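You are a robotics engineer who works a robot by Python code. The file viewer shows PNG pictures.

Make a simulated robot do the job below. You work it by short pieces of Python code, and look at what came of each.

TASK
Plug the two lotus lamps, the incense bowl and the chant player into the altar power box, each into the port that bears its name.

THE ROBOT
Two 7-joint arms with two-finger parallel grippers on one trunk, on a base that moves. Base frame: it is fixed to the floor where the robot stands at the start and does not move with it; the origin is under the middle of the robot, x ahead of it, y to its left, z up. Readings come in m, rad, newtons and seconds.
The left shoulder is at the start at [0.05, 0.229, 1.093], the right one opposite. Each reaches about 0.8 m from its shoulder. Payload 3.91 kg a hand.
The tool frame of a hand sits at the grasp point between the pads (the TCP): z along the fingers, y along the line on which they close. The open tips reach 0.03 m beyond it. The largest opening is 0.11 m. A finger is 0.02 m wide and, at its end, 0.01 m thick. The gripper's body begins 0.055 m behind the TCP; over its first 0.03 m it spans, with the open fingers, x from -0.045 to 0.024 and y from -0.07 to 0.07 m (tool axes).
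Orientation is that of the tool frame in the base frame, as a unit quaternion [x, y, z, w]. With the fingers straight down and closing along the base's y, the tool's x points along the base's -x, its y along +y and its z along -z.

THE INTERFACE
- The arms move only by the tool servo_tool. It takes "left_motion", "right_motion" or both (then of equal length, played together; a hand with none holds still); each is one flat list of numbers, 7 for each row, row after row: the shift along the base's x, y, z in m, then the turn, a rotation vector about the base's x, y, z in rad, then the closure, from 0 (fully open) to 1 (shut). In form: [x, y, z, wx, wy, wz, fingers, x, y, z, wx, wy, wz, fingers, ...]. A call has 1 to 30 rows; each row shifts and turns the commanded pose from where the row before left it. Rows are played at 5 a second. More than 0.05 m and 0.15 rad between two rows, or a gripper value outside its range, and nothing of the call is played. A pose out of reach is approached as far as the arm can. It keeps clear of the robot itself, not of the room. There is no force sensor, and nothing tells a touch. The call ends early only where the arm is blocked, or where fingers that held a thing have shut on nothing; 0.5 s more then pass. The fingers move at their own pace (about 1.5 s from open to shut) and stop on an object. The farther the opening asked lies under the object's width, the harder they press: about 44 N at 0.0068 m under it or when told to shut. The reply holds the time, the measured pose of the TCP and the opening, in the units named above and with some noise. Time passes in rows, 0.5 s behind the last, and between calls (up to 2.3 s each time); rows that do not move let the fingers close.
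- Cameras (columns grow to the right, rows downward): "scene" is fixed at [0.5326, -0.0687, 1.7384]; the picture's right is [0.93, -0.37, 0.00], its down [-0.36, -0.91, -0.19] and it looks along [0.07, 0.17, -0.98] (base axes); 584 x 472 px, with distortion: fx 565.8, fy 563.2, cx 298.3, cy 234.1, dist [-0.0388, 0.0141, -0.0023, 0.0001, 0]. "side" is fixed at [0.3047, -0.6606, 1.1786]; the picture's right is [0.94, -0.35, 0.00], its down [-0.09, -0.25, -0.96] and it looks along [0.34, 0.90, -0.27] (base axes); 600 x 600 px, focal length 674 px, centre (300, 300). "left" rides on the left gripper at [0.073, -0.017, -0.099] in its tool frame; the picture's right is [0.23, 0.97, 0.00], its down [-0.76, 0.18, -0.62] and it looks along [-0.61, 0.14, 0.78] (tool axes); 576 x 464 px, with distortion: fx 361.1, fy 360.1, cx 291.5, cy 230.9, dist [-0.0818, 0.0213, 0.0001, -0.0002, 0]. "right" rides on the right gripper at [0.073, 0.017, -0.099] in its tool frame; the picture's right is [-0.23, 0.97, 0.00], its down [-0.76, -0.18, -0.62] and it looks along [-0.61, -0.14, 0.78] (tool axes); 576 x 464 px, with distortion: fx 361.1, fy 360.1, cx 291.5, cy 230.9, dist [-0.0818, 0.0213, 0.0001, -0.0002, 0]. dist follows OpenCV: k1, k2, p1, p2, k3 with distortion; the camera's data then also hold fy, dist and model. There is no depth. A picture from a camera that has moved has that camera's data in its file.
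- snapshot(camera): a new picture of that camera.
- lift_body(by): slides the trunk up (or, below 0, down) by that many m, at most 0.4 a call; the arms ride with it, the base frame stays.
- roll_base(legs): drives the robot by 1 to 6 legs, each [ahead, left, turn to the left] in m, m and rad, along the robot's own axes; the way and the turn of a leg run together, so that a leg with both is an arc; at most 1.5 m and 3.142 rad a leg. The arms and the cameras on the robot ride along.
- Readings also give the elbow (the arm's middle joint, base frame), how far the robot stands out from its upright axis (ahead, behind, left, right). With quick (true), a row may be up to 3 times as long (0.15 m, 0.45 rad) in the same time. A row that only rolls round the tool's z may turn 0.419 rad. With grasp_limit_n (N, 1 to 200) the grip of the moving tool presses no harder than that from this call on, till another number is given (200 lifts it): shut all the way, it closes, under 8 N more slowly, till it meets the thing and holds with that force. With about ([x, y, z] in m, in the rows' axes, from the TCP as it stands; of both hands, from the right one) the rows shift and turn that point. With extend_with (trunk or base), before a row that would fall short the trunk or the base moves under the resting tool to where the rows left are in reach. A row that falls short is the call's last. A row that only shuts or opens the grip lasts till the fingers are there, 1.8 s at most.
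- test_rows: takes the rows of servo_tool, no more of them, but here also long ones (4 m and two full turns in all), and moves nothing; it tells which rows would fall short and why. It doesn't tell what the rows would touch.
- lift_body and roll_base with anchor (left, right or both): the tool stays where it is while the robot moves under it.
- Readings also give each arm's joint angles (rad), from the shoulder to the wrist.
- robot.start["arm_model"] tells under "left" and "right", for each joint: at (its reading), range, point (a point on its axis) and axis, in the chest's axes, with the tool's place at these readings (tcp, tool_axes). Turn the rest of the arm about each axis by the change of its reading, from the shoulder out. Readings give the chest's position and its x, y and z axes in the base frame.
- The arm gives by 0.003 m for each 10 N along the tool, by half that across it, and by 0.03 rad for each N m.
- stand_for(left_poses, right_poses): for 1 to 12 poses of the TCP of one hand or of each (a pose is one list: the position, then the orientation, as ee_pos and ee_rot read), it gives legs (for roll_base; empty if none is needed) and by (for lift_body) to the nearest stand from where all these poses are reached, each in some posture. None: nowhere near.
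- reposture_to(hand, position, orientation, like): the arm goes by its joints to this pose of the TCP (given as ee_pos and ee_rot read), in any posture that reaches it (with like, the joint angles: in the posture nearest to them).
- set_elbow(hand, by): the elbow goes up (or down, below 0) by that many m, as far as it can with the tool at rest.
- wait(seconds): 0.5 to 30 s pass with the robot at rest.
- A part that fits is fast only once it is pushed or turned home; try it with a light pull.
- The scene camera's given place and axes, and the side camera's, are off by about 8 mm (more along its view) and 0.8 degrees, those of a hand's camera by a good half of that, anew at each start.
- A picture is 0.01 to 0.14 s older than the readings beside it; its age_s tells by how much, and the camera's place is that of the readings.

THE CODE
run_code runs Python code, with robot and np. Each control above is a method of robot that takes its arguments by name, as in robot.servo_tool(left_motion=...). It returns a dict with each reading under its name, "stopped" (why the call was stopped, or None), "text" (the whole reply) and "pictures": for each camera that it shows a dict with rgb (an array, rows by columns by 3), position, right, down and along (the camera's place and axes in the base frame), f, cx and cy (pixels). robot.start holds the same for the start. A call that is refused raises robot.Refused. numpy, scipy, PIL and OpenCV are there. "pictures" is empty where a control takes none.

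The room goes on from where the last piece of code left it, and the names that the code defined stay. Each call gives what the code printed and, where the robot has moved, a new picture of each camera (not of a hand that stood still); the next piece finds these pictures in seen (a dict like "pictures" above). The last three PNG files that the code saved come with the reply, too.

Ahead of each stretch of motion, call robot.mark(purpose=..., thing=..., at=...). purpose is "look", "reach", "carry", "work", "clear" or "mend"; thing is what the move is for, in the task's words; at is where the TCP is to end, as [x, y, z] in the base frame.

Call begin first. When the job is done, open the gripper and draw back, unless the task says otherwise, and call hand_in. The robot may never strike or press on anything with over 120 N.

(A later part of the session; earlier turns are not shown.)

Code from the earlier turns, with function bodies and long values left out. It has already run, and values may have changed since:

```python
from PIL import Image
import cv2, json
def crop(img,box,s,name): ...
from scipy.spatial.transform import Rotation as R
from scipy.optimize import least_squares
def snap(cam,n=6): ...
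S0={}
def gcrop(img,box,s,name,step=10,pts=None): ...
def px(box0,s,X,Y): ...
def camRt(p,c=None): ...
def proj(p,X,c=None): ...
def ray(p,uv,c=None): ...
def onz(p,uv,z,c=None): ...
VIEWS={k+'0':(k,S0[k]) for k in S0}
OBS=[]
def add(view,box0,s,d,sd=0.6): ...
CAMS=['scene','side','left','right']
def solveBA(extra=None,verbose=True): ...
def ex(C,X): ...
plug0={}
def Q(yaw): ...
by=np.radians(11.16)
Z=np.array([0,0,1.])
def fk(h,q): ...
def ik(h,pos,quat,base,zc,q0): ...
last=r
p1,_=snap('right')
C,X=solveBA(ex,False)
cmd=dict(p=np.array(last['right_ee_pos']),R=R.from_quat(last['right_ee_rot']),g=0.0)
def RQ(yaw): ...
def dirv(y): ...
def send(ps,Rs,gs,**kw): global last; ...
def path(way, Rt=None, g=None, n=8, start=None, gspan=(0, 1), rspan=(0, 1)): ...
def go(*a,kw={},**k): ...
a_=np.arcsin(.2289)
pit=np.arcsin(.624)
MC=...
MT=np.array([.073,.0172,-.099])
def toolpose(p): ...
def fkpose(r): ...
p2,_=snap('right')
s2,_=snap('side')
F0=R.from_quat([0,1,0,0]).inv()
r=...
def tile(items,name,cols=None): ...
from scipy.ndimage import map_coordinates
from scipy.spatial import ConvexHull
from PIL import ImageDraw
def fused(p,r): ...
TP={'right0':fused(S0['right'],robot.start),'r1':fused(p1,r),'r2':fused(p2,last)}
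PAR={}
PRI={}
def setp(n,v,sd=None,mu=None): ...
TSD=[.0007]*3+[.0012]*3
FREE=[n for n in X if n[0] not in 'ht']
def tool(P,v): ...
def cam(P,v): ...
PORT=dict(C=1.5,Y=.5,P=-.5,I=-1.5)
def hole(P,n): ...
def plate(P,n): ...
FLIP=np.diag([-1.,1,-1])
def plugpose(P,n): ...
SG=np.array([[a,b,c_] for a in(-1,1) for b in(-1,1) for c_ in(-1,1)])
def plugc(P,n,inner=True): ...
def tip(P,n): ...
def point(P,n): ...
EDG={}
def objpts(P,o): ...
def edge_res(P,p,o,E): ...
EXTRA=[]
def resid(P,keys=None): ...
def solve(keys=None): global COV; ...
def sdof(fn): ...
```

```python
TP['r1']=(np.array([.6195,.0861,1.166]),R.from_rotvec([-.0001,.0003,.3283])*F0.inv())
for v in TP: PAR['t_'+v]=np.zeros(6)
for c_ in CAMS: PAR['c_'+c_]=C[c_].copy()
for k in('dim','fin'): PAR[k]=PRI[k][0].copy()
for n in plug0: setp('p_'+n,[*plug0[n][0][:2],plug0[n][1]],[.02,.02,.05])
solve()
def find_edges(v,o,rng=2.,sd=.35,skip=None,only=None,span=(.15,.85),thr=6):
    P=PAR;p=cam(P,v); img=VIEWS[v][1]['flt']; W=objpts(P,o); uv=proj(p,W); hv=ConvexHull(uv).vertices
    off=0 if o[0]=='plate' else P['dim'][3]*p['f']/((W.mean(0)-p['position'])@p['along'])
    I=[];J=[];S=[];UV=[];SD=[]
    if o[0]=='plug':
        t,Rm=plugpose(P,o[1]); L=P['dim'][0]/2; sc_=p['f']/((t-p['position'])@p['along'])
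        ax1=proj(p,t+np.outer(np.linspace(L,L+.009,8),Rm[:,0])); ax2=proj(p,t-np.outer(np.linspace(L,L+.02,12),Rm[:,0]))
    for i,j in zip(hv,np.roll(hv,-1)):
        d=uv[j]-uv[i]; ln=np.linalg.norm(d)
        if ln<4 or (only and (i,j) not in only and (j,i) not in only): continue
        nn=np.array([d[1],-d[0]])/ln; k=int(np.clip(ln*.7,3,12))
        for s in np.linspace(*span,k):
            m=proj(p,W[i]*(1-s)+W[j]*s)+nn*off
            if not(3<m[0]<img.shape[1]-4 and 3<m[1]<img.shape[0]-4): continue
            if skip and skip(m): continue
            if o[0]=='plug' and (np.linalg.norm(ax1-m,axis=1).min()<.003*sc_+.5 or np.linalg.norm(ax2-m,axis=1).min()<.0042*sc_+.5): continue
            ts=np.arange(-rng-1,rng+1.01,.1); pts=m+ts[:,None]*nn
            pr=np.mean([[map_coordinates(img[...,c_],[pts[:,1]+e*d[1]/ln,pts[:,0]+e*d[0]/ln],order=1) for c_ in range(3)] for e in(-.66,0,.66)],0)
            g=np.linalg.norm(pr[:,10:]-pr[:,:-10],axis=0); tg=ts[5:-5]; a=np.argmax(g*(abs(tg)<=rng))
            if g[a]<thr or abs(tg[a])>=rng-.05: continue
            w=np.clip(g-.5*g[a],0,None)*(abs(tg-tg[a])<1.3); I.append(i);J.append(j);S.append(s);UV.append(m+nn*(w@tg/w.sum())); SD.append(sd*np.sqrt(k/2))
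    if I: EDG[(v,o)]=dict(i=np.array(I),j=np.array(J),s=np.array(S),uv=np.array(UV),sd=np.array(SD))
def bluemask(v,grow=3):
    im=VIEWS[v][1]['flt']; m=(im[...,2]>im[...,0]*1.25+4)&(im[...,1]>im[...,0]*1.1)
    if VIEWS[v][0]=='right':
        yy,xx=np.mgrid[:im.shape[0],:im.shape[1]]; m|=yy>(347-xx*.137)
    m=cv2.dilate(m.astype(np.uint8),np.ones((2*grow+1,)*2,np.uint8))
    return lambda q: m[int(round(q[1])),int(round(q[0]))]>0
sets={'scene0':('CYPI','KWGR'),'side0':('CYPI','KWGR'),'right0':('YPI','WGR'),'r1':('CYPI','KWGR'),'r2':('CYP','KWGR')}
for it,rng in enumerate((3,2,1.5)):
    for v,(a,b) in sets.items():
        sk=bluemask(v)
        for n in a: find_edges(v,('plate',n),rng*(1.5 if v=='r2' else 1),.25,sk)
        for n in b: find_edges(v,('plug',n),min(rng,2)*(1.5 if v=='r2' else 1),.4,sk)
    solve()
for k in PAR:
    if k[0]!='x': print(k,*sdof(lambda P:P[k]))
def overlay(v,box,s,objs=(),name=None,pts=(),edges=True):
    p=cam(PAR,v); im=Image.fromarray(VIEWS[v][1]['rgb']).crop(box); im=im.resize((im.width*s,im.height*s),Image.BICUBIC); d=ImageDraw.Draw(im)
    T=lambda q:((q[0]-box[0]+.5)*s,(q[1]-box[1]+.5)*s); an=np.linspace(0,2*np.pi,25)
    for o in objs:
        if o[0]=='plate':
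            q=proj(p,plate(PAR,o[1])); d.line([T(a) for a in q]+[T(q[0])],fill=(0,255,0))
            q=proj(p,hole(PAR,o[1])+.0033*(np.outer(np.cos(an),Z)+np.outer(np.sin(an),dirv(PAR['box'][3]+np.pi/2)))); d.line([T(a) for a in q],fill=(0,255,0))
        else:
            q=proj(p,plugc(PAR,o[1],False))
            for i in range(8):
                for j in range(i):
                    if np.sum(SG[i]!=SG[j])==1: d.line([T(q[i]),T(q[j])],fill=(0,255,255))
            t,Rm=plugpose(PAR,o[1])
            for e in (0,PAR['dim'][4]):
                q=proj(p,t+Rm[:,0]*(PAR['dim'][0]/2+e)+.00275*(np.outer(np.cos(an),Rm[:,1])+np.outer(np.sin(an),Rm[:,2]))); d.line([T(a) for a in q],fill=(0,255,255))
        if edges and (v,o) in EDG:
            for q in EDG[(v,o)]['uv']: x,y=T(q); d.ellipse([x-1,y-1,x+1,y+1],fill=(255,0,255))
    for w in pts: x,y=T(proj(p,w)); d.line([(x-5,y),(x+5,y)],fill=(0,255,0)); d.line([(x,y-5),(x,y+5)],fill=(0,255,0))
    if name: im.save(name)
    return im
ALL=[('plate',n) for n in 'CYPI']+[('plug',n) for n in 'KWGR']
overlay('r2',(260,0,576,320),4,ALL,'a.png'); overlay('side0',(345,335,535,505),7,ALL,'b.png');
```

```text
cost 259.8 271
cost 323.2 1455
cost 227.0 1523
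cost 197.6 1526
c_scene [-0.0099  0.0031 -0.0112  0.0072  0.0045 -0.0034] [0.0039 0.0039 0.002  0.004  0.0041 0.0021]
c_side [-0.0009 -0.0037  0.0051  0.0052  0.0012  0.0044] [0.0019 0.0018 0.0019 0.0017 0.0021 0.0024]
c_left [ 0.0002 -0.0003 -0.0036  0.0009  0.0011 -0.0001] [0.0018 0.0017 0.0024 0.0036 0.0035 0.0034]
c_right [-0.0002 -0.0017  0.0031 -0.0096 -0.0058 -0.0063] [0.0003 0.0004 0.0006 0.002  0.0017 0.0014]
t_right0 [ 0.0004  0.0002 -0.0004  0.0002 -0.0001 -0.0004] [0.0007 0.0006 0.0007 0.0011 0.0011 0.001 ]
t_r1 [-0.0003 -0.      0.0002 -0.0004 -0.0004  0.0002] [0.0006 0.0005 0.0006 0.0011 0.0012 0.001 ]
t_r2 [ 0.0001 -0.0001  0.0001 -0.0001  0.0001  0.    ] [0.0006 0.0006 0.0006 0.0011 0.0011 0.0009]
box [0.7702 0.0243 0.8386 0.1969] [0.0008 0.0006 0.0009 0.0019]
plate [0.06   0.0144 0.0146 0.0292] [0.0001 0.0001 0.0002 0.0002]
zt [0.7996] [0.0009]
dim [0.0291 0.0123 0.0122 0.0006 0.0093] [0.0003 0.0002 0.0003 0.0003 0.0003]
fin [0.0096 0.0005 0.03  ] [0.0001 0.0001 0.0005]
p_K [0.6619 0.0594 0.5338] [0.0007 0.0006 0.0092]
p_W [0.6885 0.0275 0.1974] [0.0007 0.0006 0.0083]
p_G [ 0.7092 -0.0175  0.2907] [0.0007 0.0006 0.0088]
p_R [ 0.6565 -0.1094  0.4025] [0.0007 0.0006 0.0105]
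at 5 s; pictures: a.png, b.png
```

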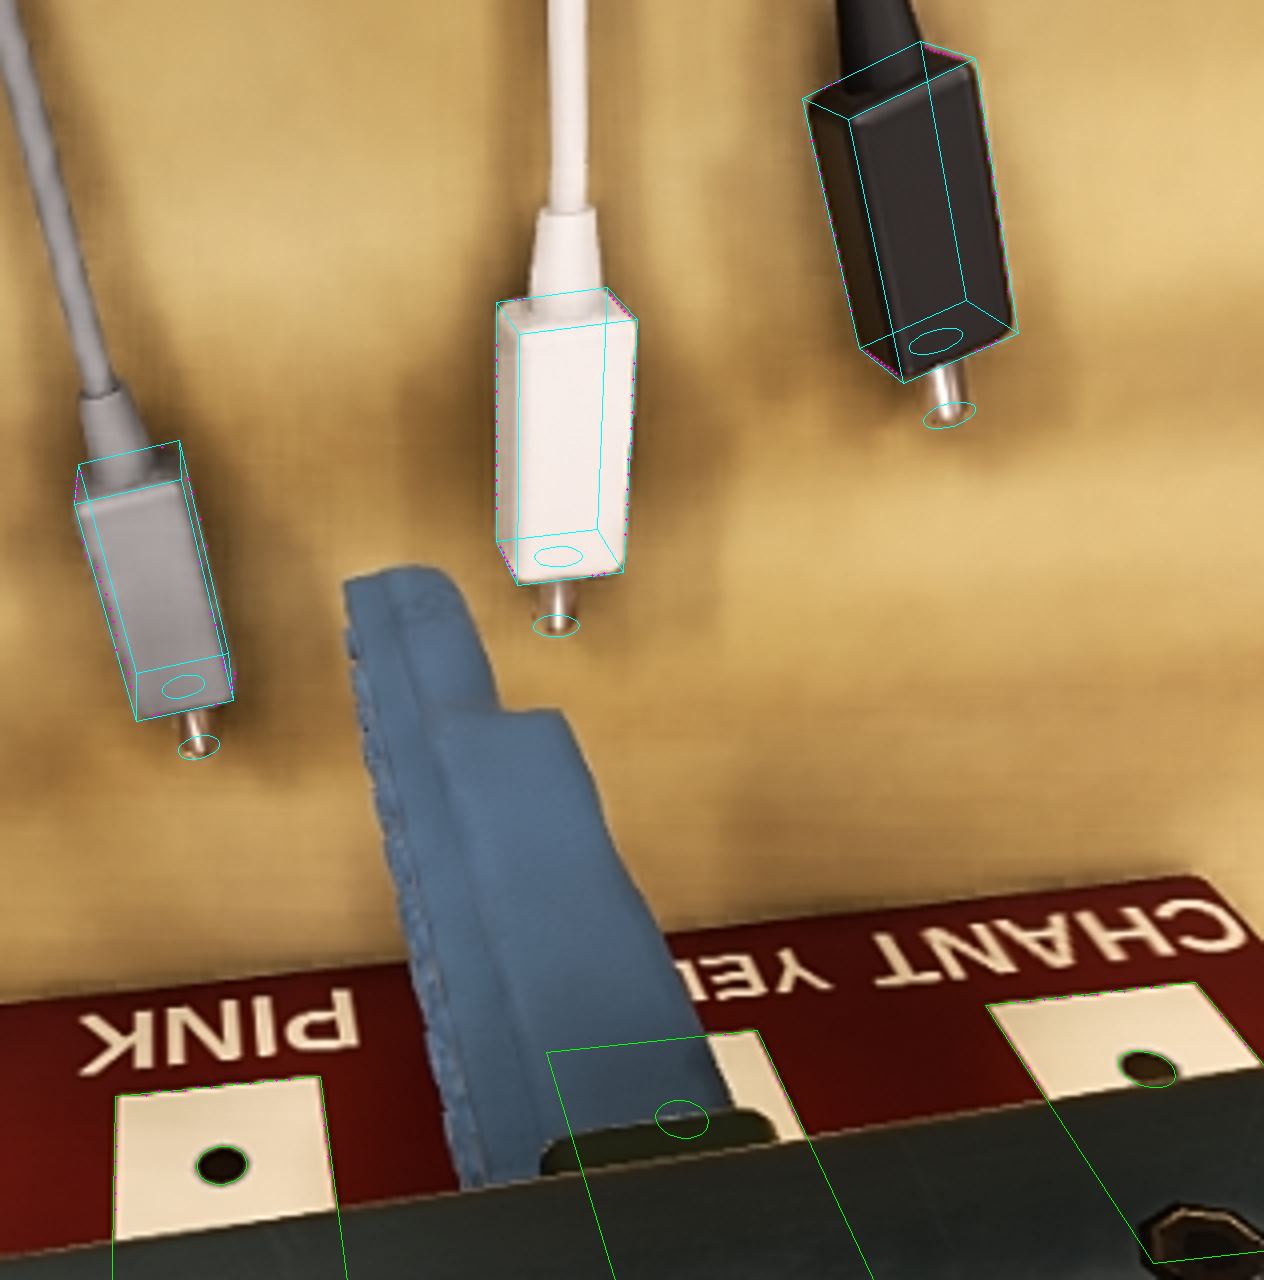

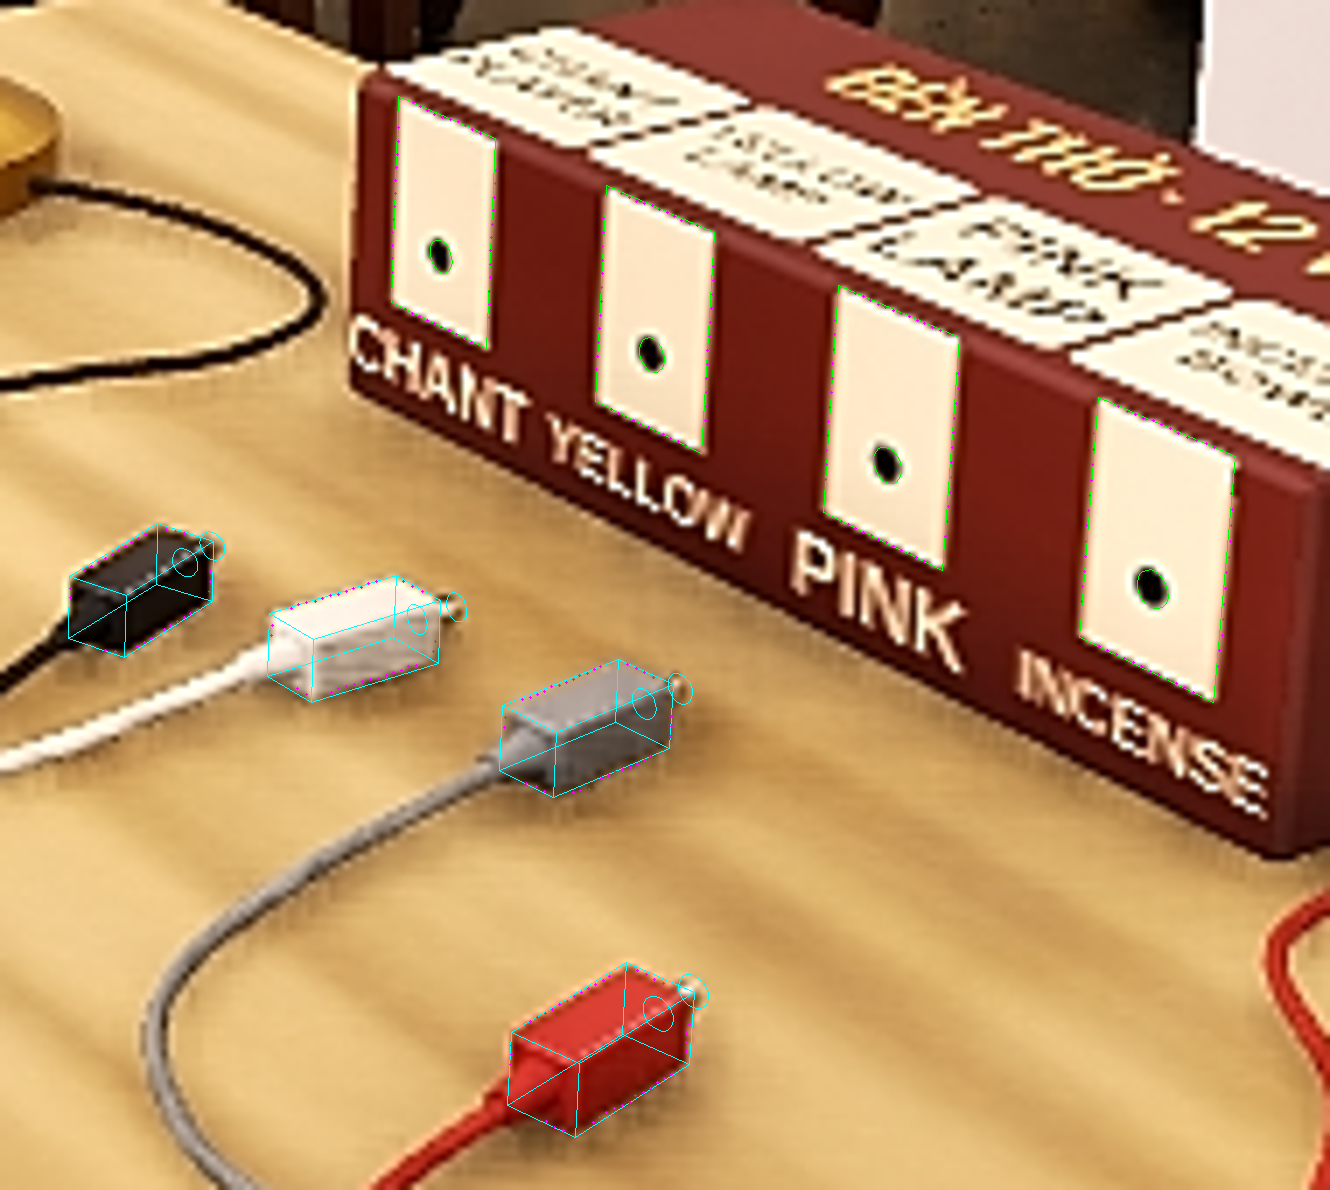

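```python
t,Rt=tool(PAR,'r2'); cmd['p']=t.copy()
a=PAR['p_G']; tgt=np.array([a[0],a[1],PAR['zt'][0]+.032])-.002*dirv(a[2])
robot.mark(purpose="reach",thing="incense bowl's plug",at=tgt.tolist())
ps,Rs,gs=path([tgt+[0,0,.02],tgt],RQ(a[2]),1-.028/.11,n=5)
send(ps+[ps[-1]],Rs+[Rs[-1]],gs+[1.0])
NV=[2]; CMDV={}
def look(n=5):
    NV[0]+=1; k=NV[0]; p,_=snap('right',n); s,_=snap('side',n); v='r%d'%k
    VIEWS[v]=('right',p); VIEWS['s%d'%k]=('side',s); TP[v]=fused(p,last); setp('t_'+v,np.zeros(6),TSD); CMDV[v]=dict(cmd)
    print(v,'fused',TP[v][0].round(4),'minus cmd mm',((TP[v][0]-cmd['p'])*1e3).round(1),(TP[v][1]*cmd['R'].inv()).as_rotvec().round(4))
    return v,'s%d'%k
```

```text
stopped None | cmd [ 0.7073 -0.0181  0.8316] meas [0.7068, -0.0175, 0.8317] rot err [ 0.0056  0.0028 -0.0018] open 0.0115 elbow [0.5951, -0.2921, 1.0916] t 6.5
at 7 s; pictures: scene, right, side
```

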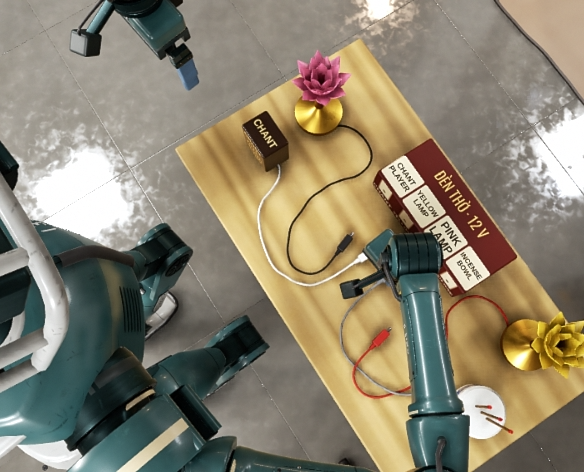

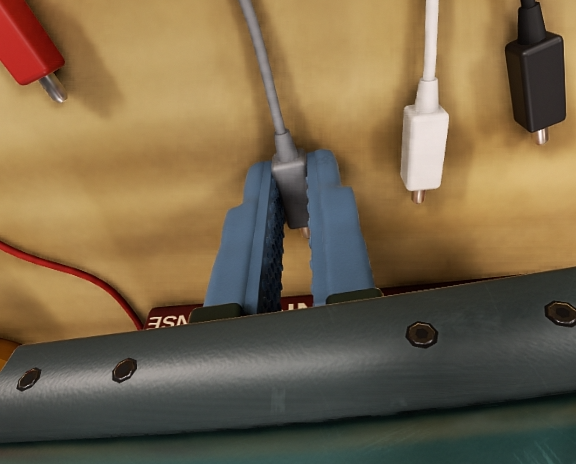

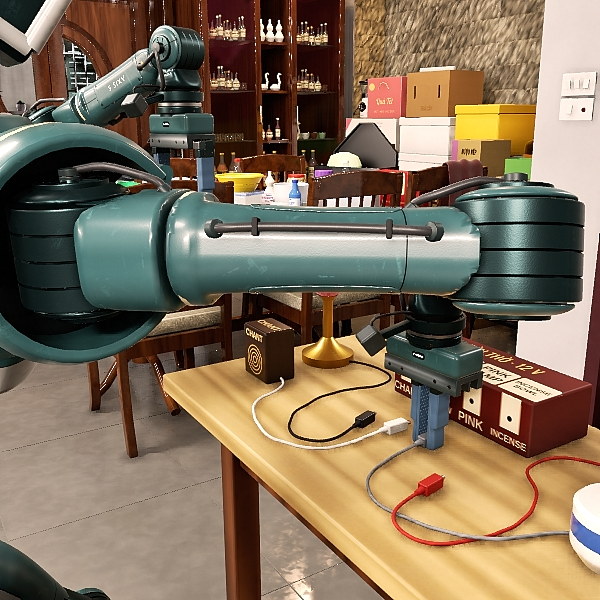

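```python
v,s=look(); sk=bluemask(v)
for rng in (4,2):
    for n in 'KWR': find_edges(v,('plug',n),rng,.4,sk)
    solve(['t_'+v])
print(PAR['t_'+v].round(4))
def init_grasp(n,v):
    t,Rt=tool(PAR,v); tp,Rp=plugpose(PAR,n); g=Rt.T@(tp-t); w=R.from_matrix((Rt@FLIP).T@Rp).as_rotvec(); print('grasp prior',g.round(4),w.round(4))
    setp('g_'+n,[g[0],0,g[2],0,w[1],0],[.0006,.0004,.0005,.01,.02,.01])
init_grasp('G',v)
o=('plug',('G',v))
def hcat(ims,name):
    o_=Image.new('RGB',(sum(i.width for i in ims),max(i.height for i in ims)));x=0
    for i in ims: o_.paste(i,(x,0)); x+=i.width
    o_.save(name)
hcat([overlay(v,(255,115,335,260),8),overlay(v,(255,115,335,260),8,[o])],'a.png')
hcat([overlay(s,(405,415,455,460),13),overlay(s,(405,415,455,460),13,[o],pts=[point(PAR,('f',v,.0115,a,b)) for a in(1,-1) for b in (1,-1)])],'b.png')
```

```text
r3 fused [ 0.7073 -0.0177  0.8308] minus cmd mm [-0.   0.4 -0.7] [0.0052 0.0028 0.0015]
cost 216.6 1665
cost 209.6 1666
[ 0.     -0.0006 -0.0002  0.0002  0.     -0.0003]
grasp prior [-0.0021  0.0001  0.025 ] [-0.006  -0.0012 -0.0012]
at 7 s; pictures: a.png, b.png
```

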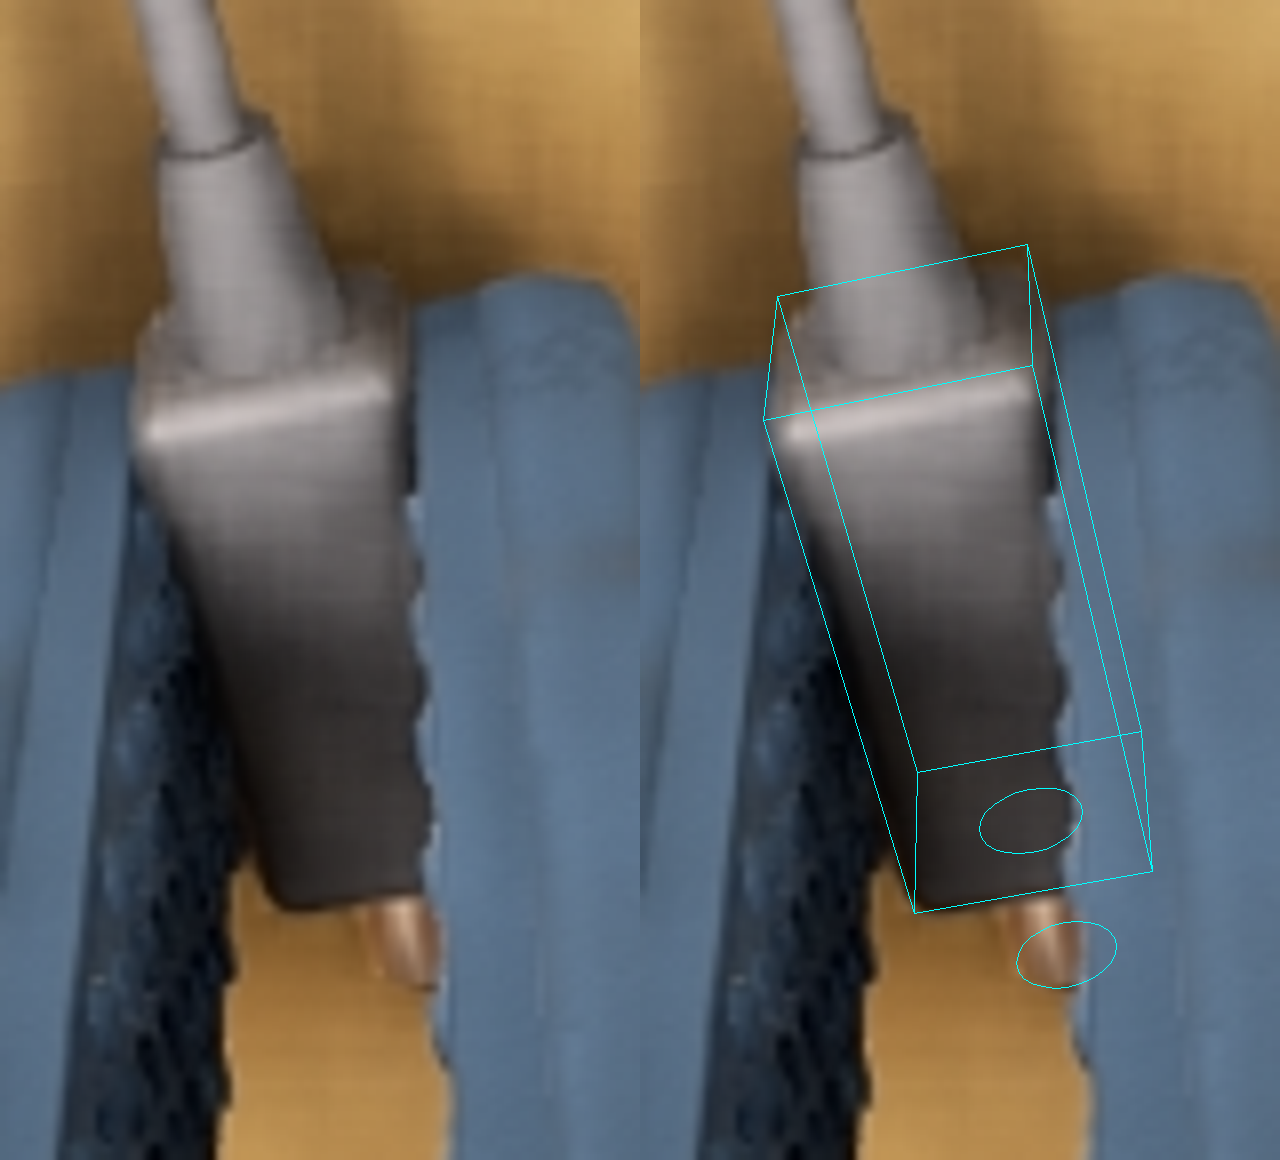

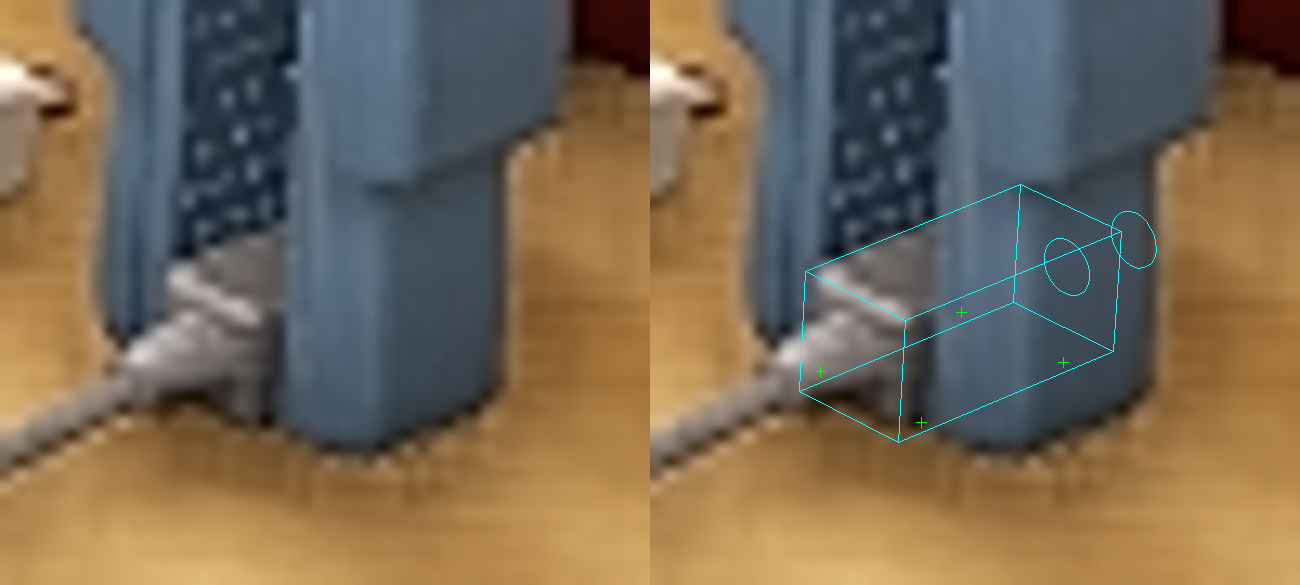

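```python
def axes():
    y=PAR['box'][3]; return dirv(y),dirv(y+np.pi/2)
def goal(n,port,gap):
    U,V=axes(); g=PAR['g_'+n]; Rt=RQ(PAR['box'][3]); M=Rt.as_matrix()
    tl=g[:3]+(FLIP@cv2.Rodrigues(g[3:])[0])[:,0]*(PAR['dim'][0]/2+PAR['dim'][4])
    return hole(PAR,port)-gap*U-M@tl,Rt
U,V=axes()
tgt,Rt=goal('G','I',.006)
robot.mark(purpose="carry",thing="incense bowl's plug",at=tgt.tolist())
go([cmd['p']+.035*Z+.01*U,tgt-.012*U+.004*Z,tgt],Rt,n=8)
v,s=look()
```

```text
stopped None | cmd [ 0.7565 -0.0702  0.8636] meas [0.7562, -0.0678, 0.8646] rot err [ 0.0006 -0.006   0.0054] open 0.0117 elbow [0.5815, -0.3114, 1.1014] t 8.6
r4 fused [ 0.7572 -0.0686  0.8647] minus cmd mm [0.7 1.6 1.1] [-0.0003 -0.0051  0.0051]
at 9 s; pictures: scene, right, side
```

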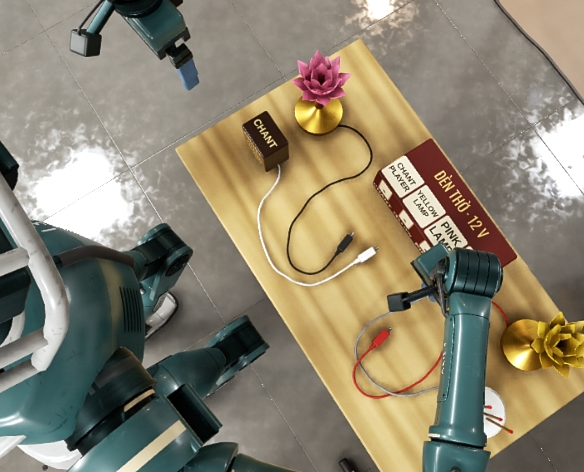

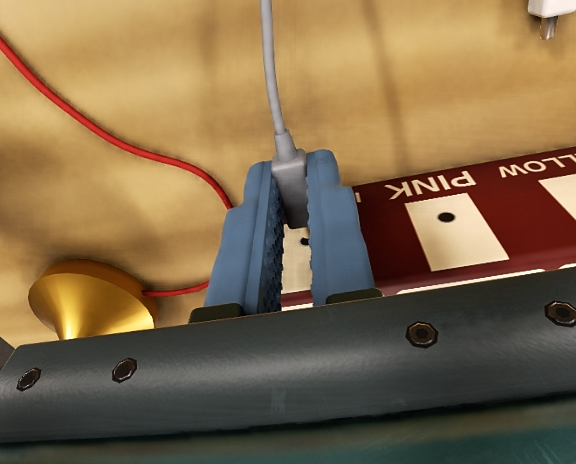

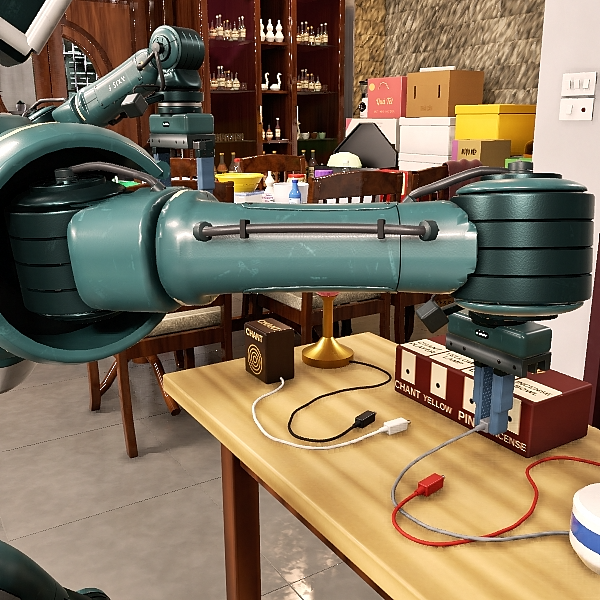

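```python
def hole_obs(v,n,sd=.2):
    p=cam(PAR,v); c=proj(p,hole(PAR,n)); rad=.0075*p['f']/((hole(PAR,n)-p['position'])@p['along']); g=VIEWS[v][1]['flt'].mean(2)
    yy,xx=np.mgrid[:g.shape[0],:g.shape[1]]
    for _ in range(3):
        m=np.hypot(xx-c[0],(yy-c[1])*1.4)<rad; hi=np.percentile(g[m],75); lo=g[m].min(); w=np.clip(((hi-g)/(hi-lo)-.25)*2,0,1)*m; c=np.array([(w*xx).sum(),(w*yy).sum()])/w.sum()
    OBS[:]=[o for o in OBS if not(o[0]==v and o[1]=='h'+n)]; OBS.append((v,'h'+n,c,sd)); return c
def offs(P,n,v,port):
    y=P['box'][3]; d=tip(P,(n,v))-hole(P,port); ax=plugpose(P,(n,v))[1][:,0]
    return np.array([d@dirv(y)*1e3,d@dirv(y+np.pi/2)*1e3,d[2]*1e3,np.degrees(ax@dirv(y+np.pi/2)),np.degrees(ax[2])])
print(hole_obs(v,'P')); sk=bluemask(v)
for rng in (4,2):
    for n in 'YPI': find_edges(v,('plate',n),rng,.25,sk)
    find_edges(v,('plug','W'),rng,.4,sk)
    solve(['t_'+v])
solve()
print(PAR['t_'+v].round(4)); print(*sdof(lambda P:offs(P,'G',v,'I')))
for k in ['c_right','box','plate','zt','dim','fin','t_r3','t_r4']: print(k,*sdof(lambda P:P[k]))
t,Rt=tool(PAR,'r3'); print(Rt.T@(plugpose(PAR,'G')[0]-t))
o=('plug',('G',v)); PL=[('plate',n) for n in 'CYPI']
hcat([overlay(v,(255,115,335,260),8),overlay(v,(255,115,335,260),8,[o]+PL)],'a.png')
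hcat([overlay(s,(470,395,520,445),13),overlay(s,(470,395,520,445),13,[o]+PL,pts=[point(PAR,('f',v,.0115,a,b)) for a in(1,-1) for b in (1,-1)])],'b.png')
overlay(v,(270,0,576,320),4,PL+[('plug','W')],'c.png');
```

```text
[445.83063111 216.93294008]
cost 304.7 1770
cost 238.3 1765
cost 227.9 1765
[ 0.     -0.0003  0.0006 -0.0001  0.0001 -0.0005]
[-4.9947  0.8727  1.7363  0.2301  0.3457] [0.7495 0.4889 0.9758 0.5853 1.1478]
c_right [-0.0003 -0.0017  0.0031 -0.0095 -0.0055 -0.0064] [0.0002 0.0004 0.0006 0.0017 0.0014 0.0014]
box [0.7702 0.0247 0.8387 0.1974] [0.0005 0.0004 0.0008 0.0018]
plate [0.06   0.0143 0.0147 0.0291] [0.0001 0.     0.0001 0.0001]
zt [0.7995] [0.0008]
dim [0.0291 0.0123 0.0122 0.0006 0.0093] [0.0002 0.0002 0.0002 0.0002 0.0003]
fin [0.0096 0.0005 0.03  ] [0.0001 0.0001 0.0005]
t_r3 [ 0.     -0.0003 -0.0003  0.0001 -0.     -0.0001] [0.0004 0.0004 0.0005 0.0011 0.0012 0.0009]
t_r4 [ 0.     -0.0003  0.0006 -0.0001  0.0001 -0.0005] [0.0004 0.0004 0.0005 0.0011 0.0012 0.0012]
[-0.00210117  0.000103    0.02494552]
at 9 s; pictures: a.png, b.png, c.png
```

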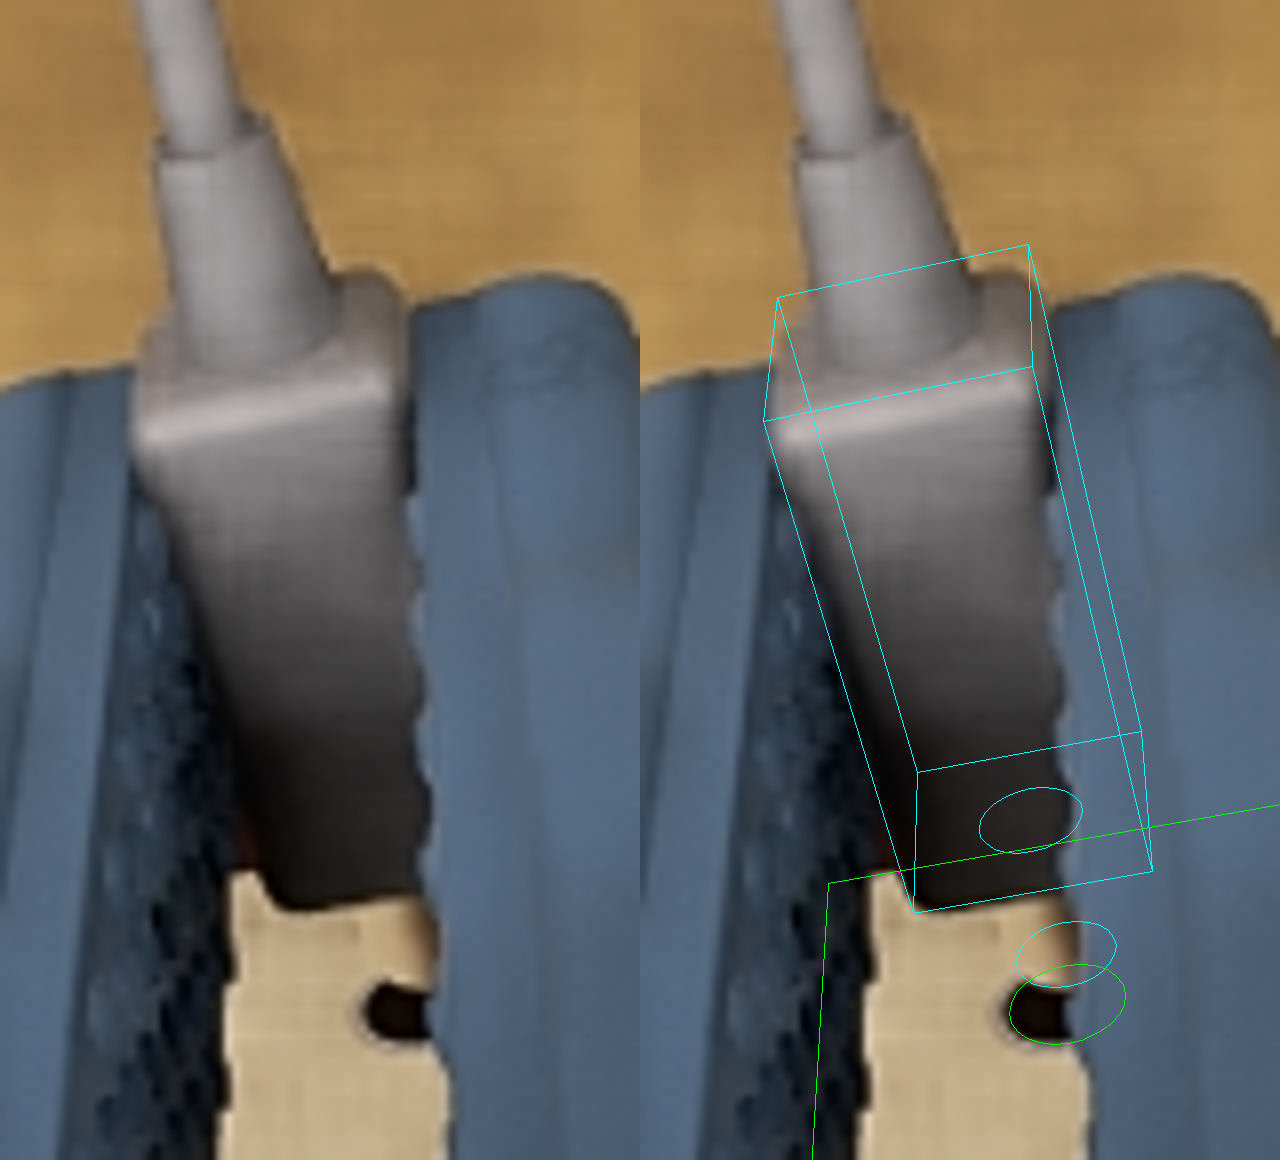

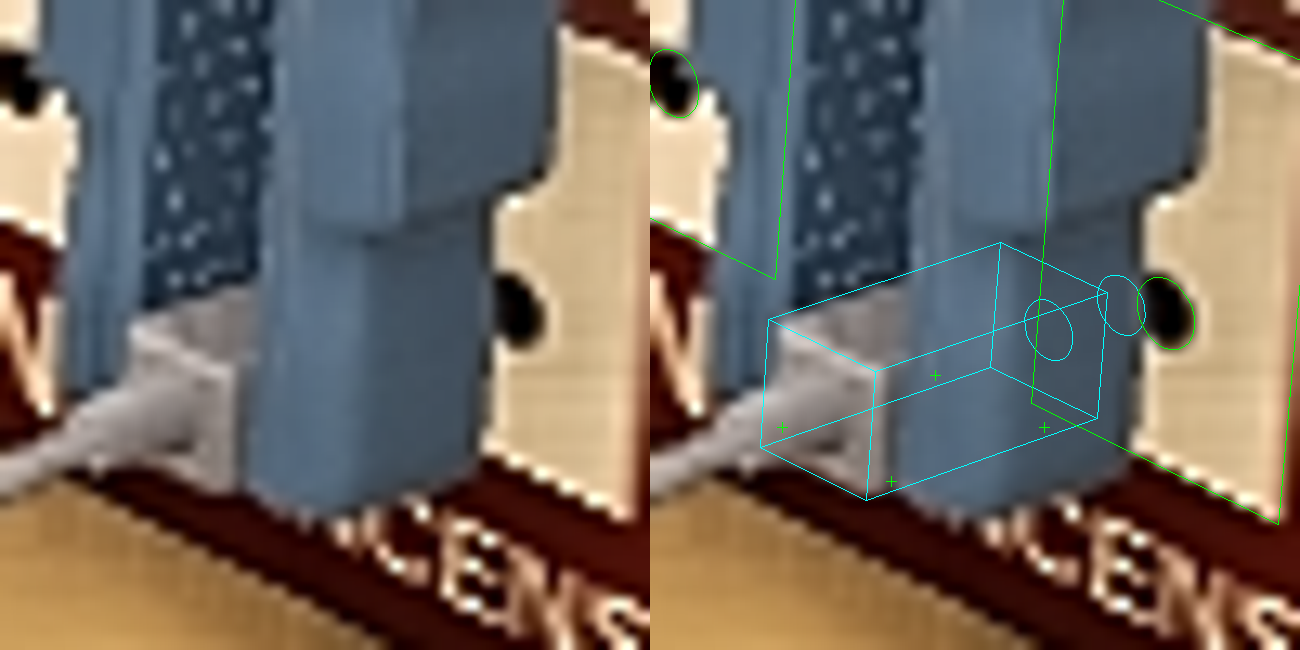

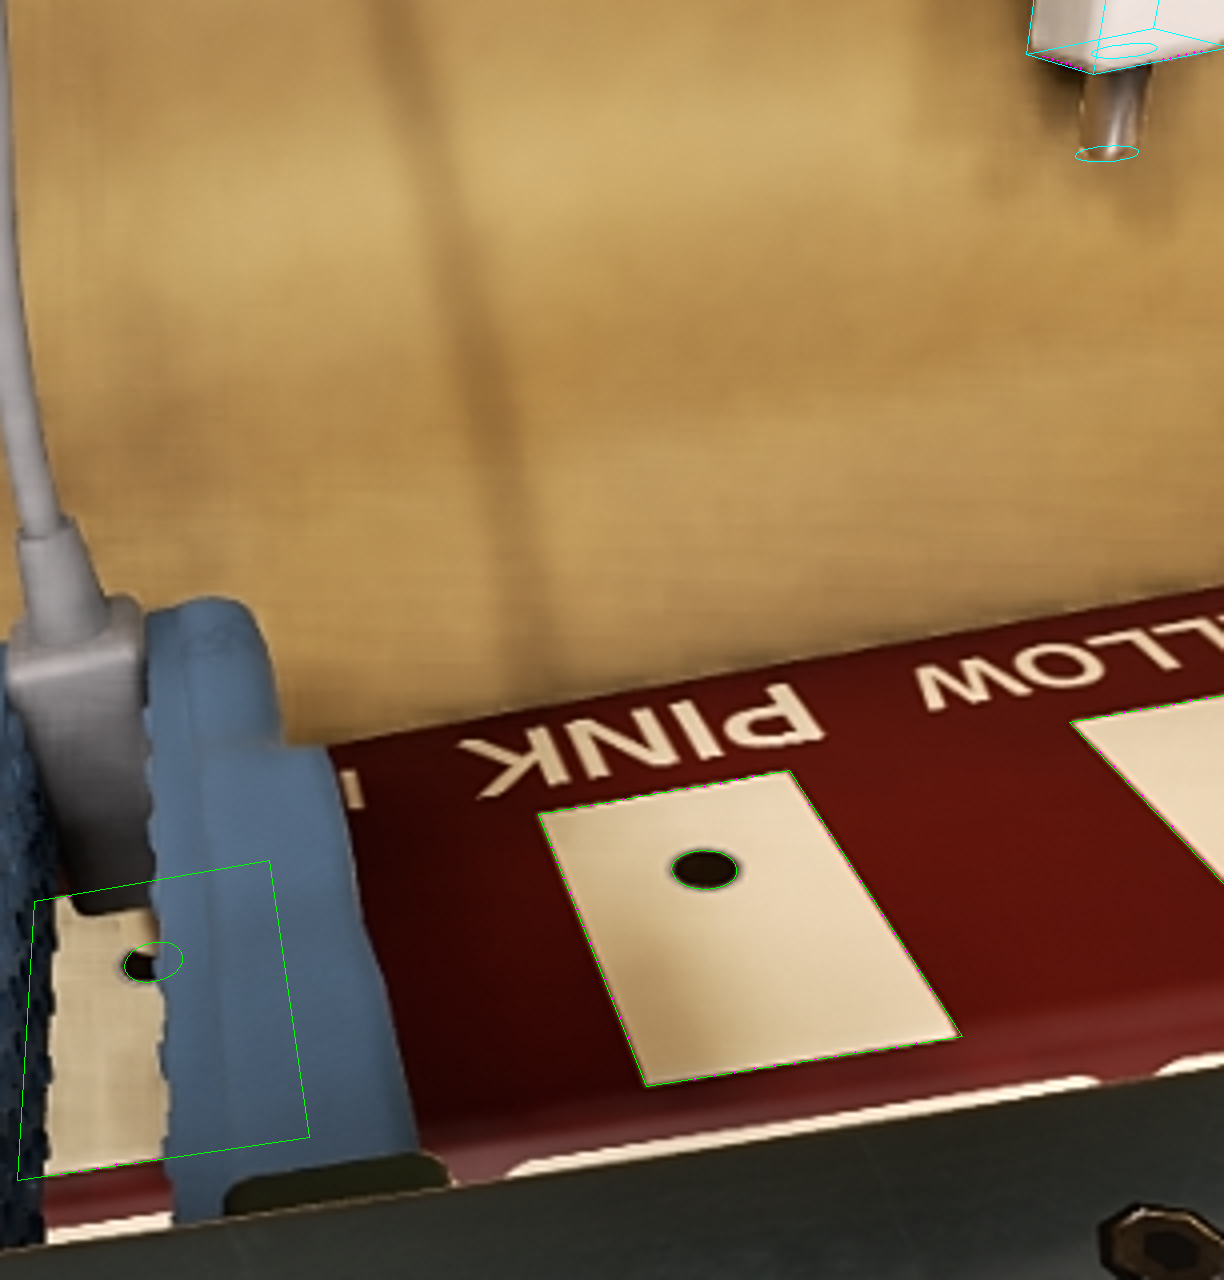

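```python
U,V=axes(); tgt=cmd['p']+.0032*U-.0007*V-.0016*Z
robot.mark(purpose="work",thing="incense bowl's plug",at=(tgt+.0115*U).tolist())
go([tgt],n=2)
def locate(n,port,others='',show=True):
    v,s=look(); sk=bluemask(v); p=cam(PAR,v)
    for rng in (5,3,1.5):
        for m in 'CYPI':
            if ((plate(PAR,m)-p['position'])@p['along']).min()>.03 and abs(PORT[m]-PORT[port])<=2: find_edges(v,('plate',m),rng,.25,lambda q: sk(q) or occl(v,q))
        for m in others: find_edges(v,('plug',m),rng,.4,sk)
        solve(['t_'+v])
    p=cam(PAR,v)
    for m in 'CYPI':
        q=proj(p,hole(PAR,m))
        if m!=port and m not in FILLED and abs(PORT[m]-PORT[port])<=2 and 20<q[0]<556 and 20<q[1]<440 and not bluemask(v,14)(q): hole_obs(v,m)
    solve(['t_'+v])
    print('pose-cmd',((tool(PAR,v)[0]-cmd['p'])@np.array([*axes(),Z]).T*1e3).round(2),'offs u,v,z,yaw,pitch',offs(PAR,n,v,port).round(2))
    o=('plug',(n,v))
    if show:
        hcat([overlay(v,(255,115,335,260),7),overlay(v,(255,115,335,260),7,[o]+PL)],'a.png')
        c=proj(cam(PAR,s),plugpose(PAR,(n,v))[0]).astype(int); b=(c[0]-22,c[1]-28,c[0]+28,c[1]+22)
        hcat([overlay(s,b,12),overlay(s,b,12,[o]+PL,pts=[point(PAR,('f',v,.0115,a,b_)) for a in(1,-1) for b_ in (1,-1)])],'b.png')
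    return v,s
FILLED=set()
def occl(v,q):
    p=cam(PAR,v)
    for m in FILLED:
        W=hole(PAR,m)-np.outer(np.linspace(0,.045,10),axes()[0]); rad=.011*p['f']/((W-p['position'])@p['along'])
        if (np.linalg.norm(proj(p,W)-q,axis=1)<rad).any(): return True
    return False
v,s=locate('G','I','W')
```

```text
stopped None | cmd [ 0.7598 -0.0703  0.862 ] meas [0.7596, -0.0682, 0.8624] rot err [ 0.0006 -0.006   0.0054] open 0.0117 elbow [0.5855, -0.3073, 1.101] t 9.3
r5 fused [ 0.76   -0.0682  0.8622] minus cmd mm [0.2 2.  0.2] [ 0.0002 -0.0048  0.0043]
cost 324.5 1854
cost 240.0 1852
cost 240.0 1852
cost 242.5 1854
pose-cmd [0.58 1.46 1.27] offs u,v,z,yaw,pitch [-2.17  0.53 -0.26  0.21  0.33]
at 9 s; pictures: scene, side, a.png, b.png
```

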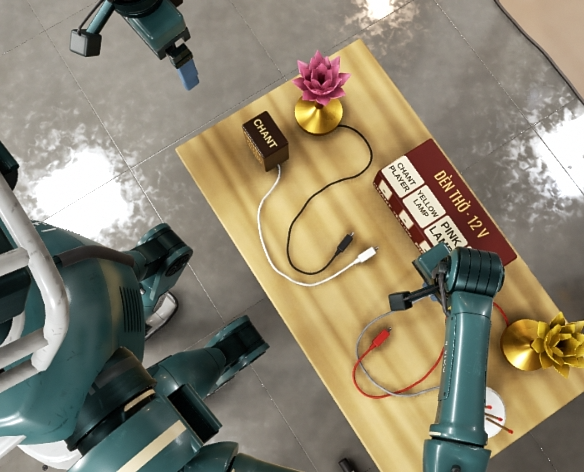

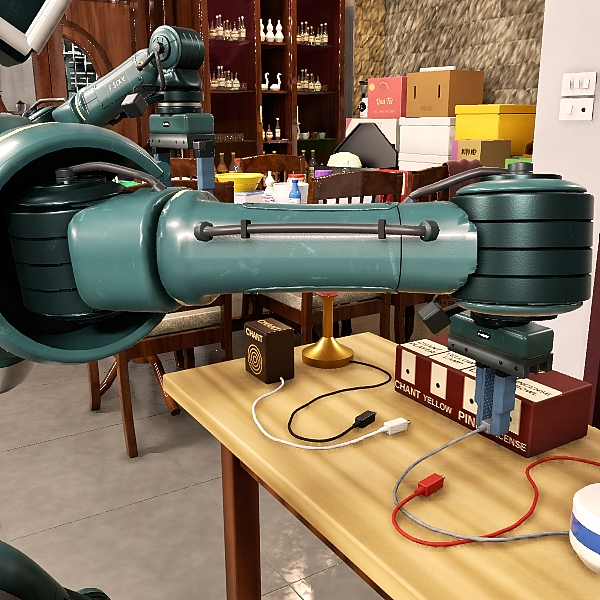

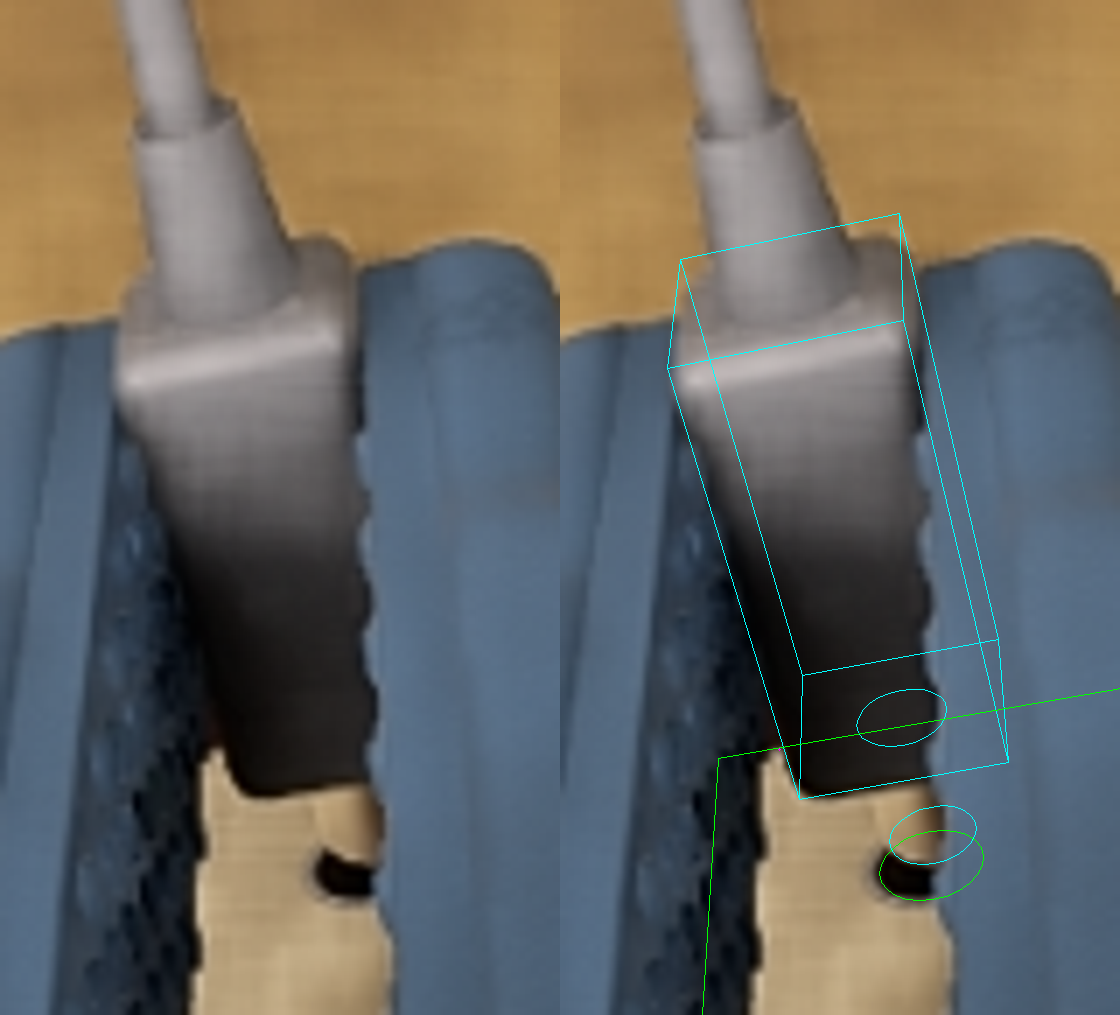

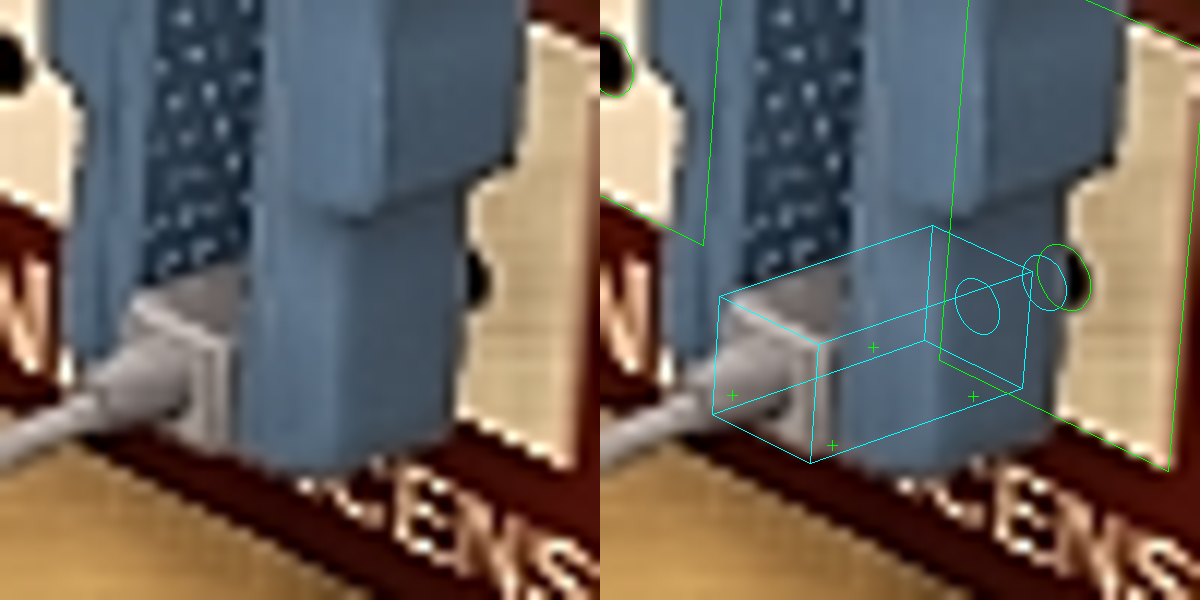

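```python
p0=cmd['p']-.0003*V+.0002*Z
send([p0+d*U for d in (.0015,.004,.0065)],[cmd['R']]*3,[1.]*3)
v,s=locate('G','I','')
def boxshift(s):
    # shift of the box's far end in the side picture, px
    a=VIEWS['side0'][1]['flt'][378:462,535:596].mean(2).astype(np.float32); b=VIEWS[s][1]['flt'][378:462,535:596].mean(2).astype(np.float32)
    w=np.eye(2,3,dtype=np.float32); cc,w=cv2.findTransformECC(a,b,w,cv2.MOTION_TRANSLATION); print('box shift px',w[:,2].round(2),round(cc,3))
boxshift(s)
```

```text
stopped None | cmd [ 0.7662 -0.0693  0.8622] meas [0.7647, -0.0684, 0.8633] rot err [-0.002  -0.0002  0.0015] open 0.0117 elbow [0.5869, -0.3031, 1.1044] t 10.1
r6 fused [ 0.7653 -0.0684  0.8634] minus cmd mm [-0.9  0.9  1.3] [-0.0021 -0.0001  0.0019]
cost 251.7 1922
cost 251.9 1924
cost 251.9 1924
cost 255.4 1926
pose-cmd [-1.28  1.34  2.  ] offs u,v,z,yaw,pitch [2.35 0.02 0.55 0.09 0.06]
box shift px [-0.04 -0.01] 0.998
at 10 s; pictures: scene, right, side, a.png, b.png
```

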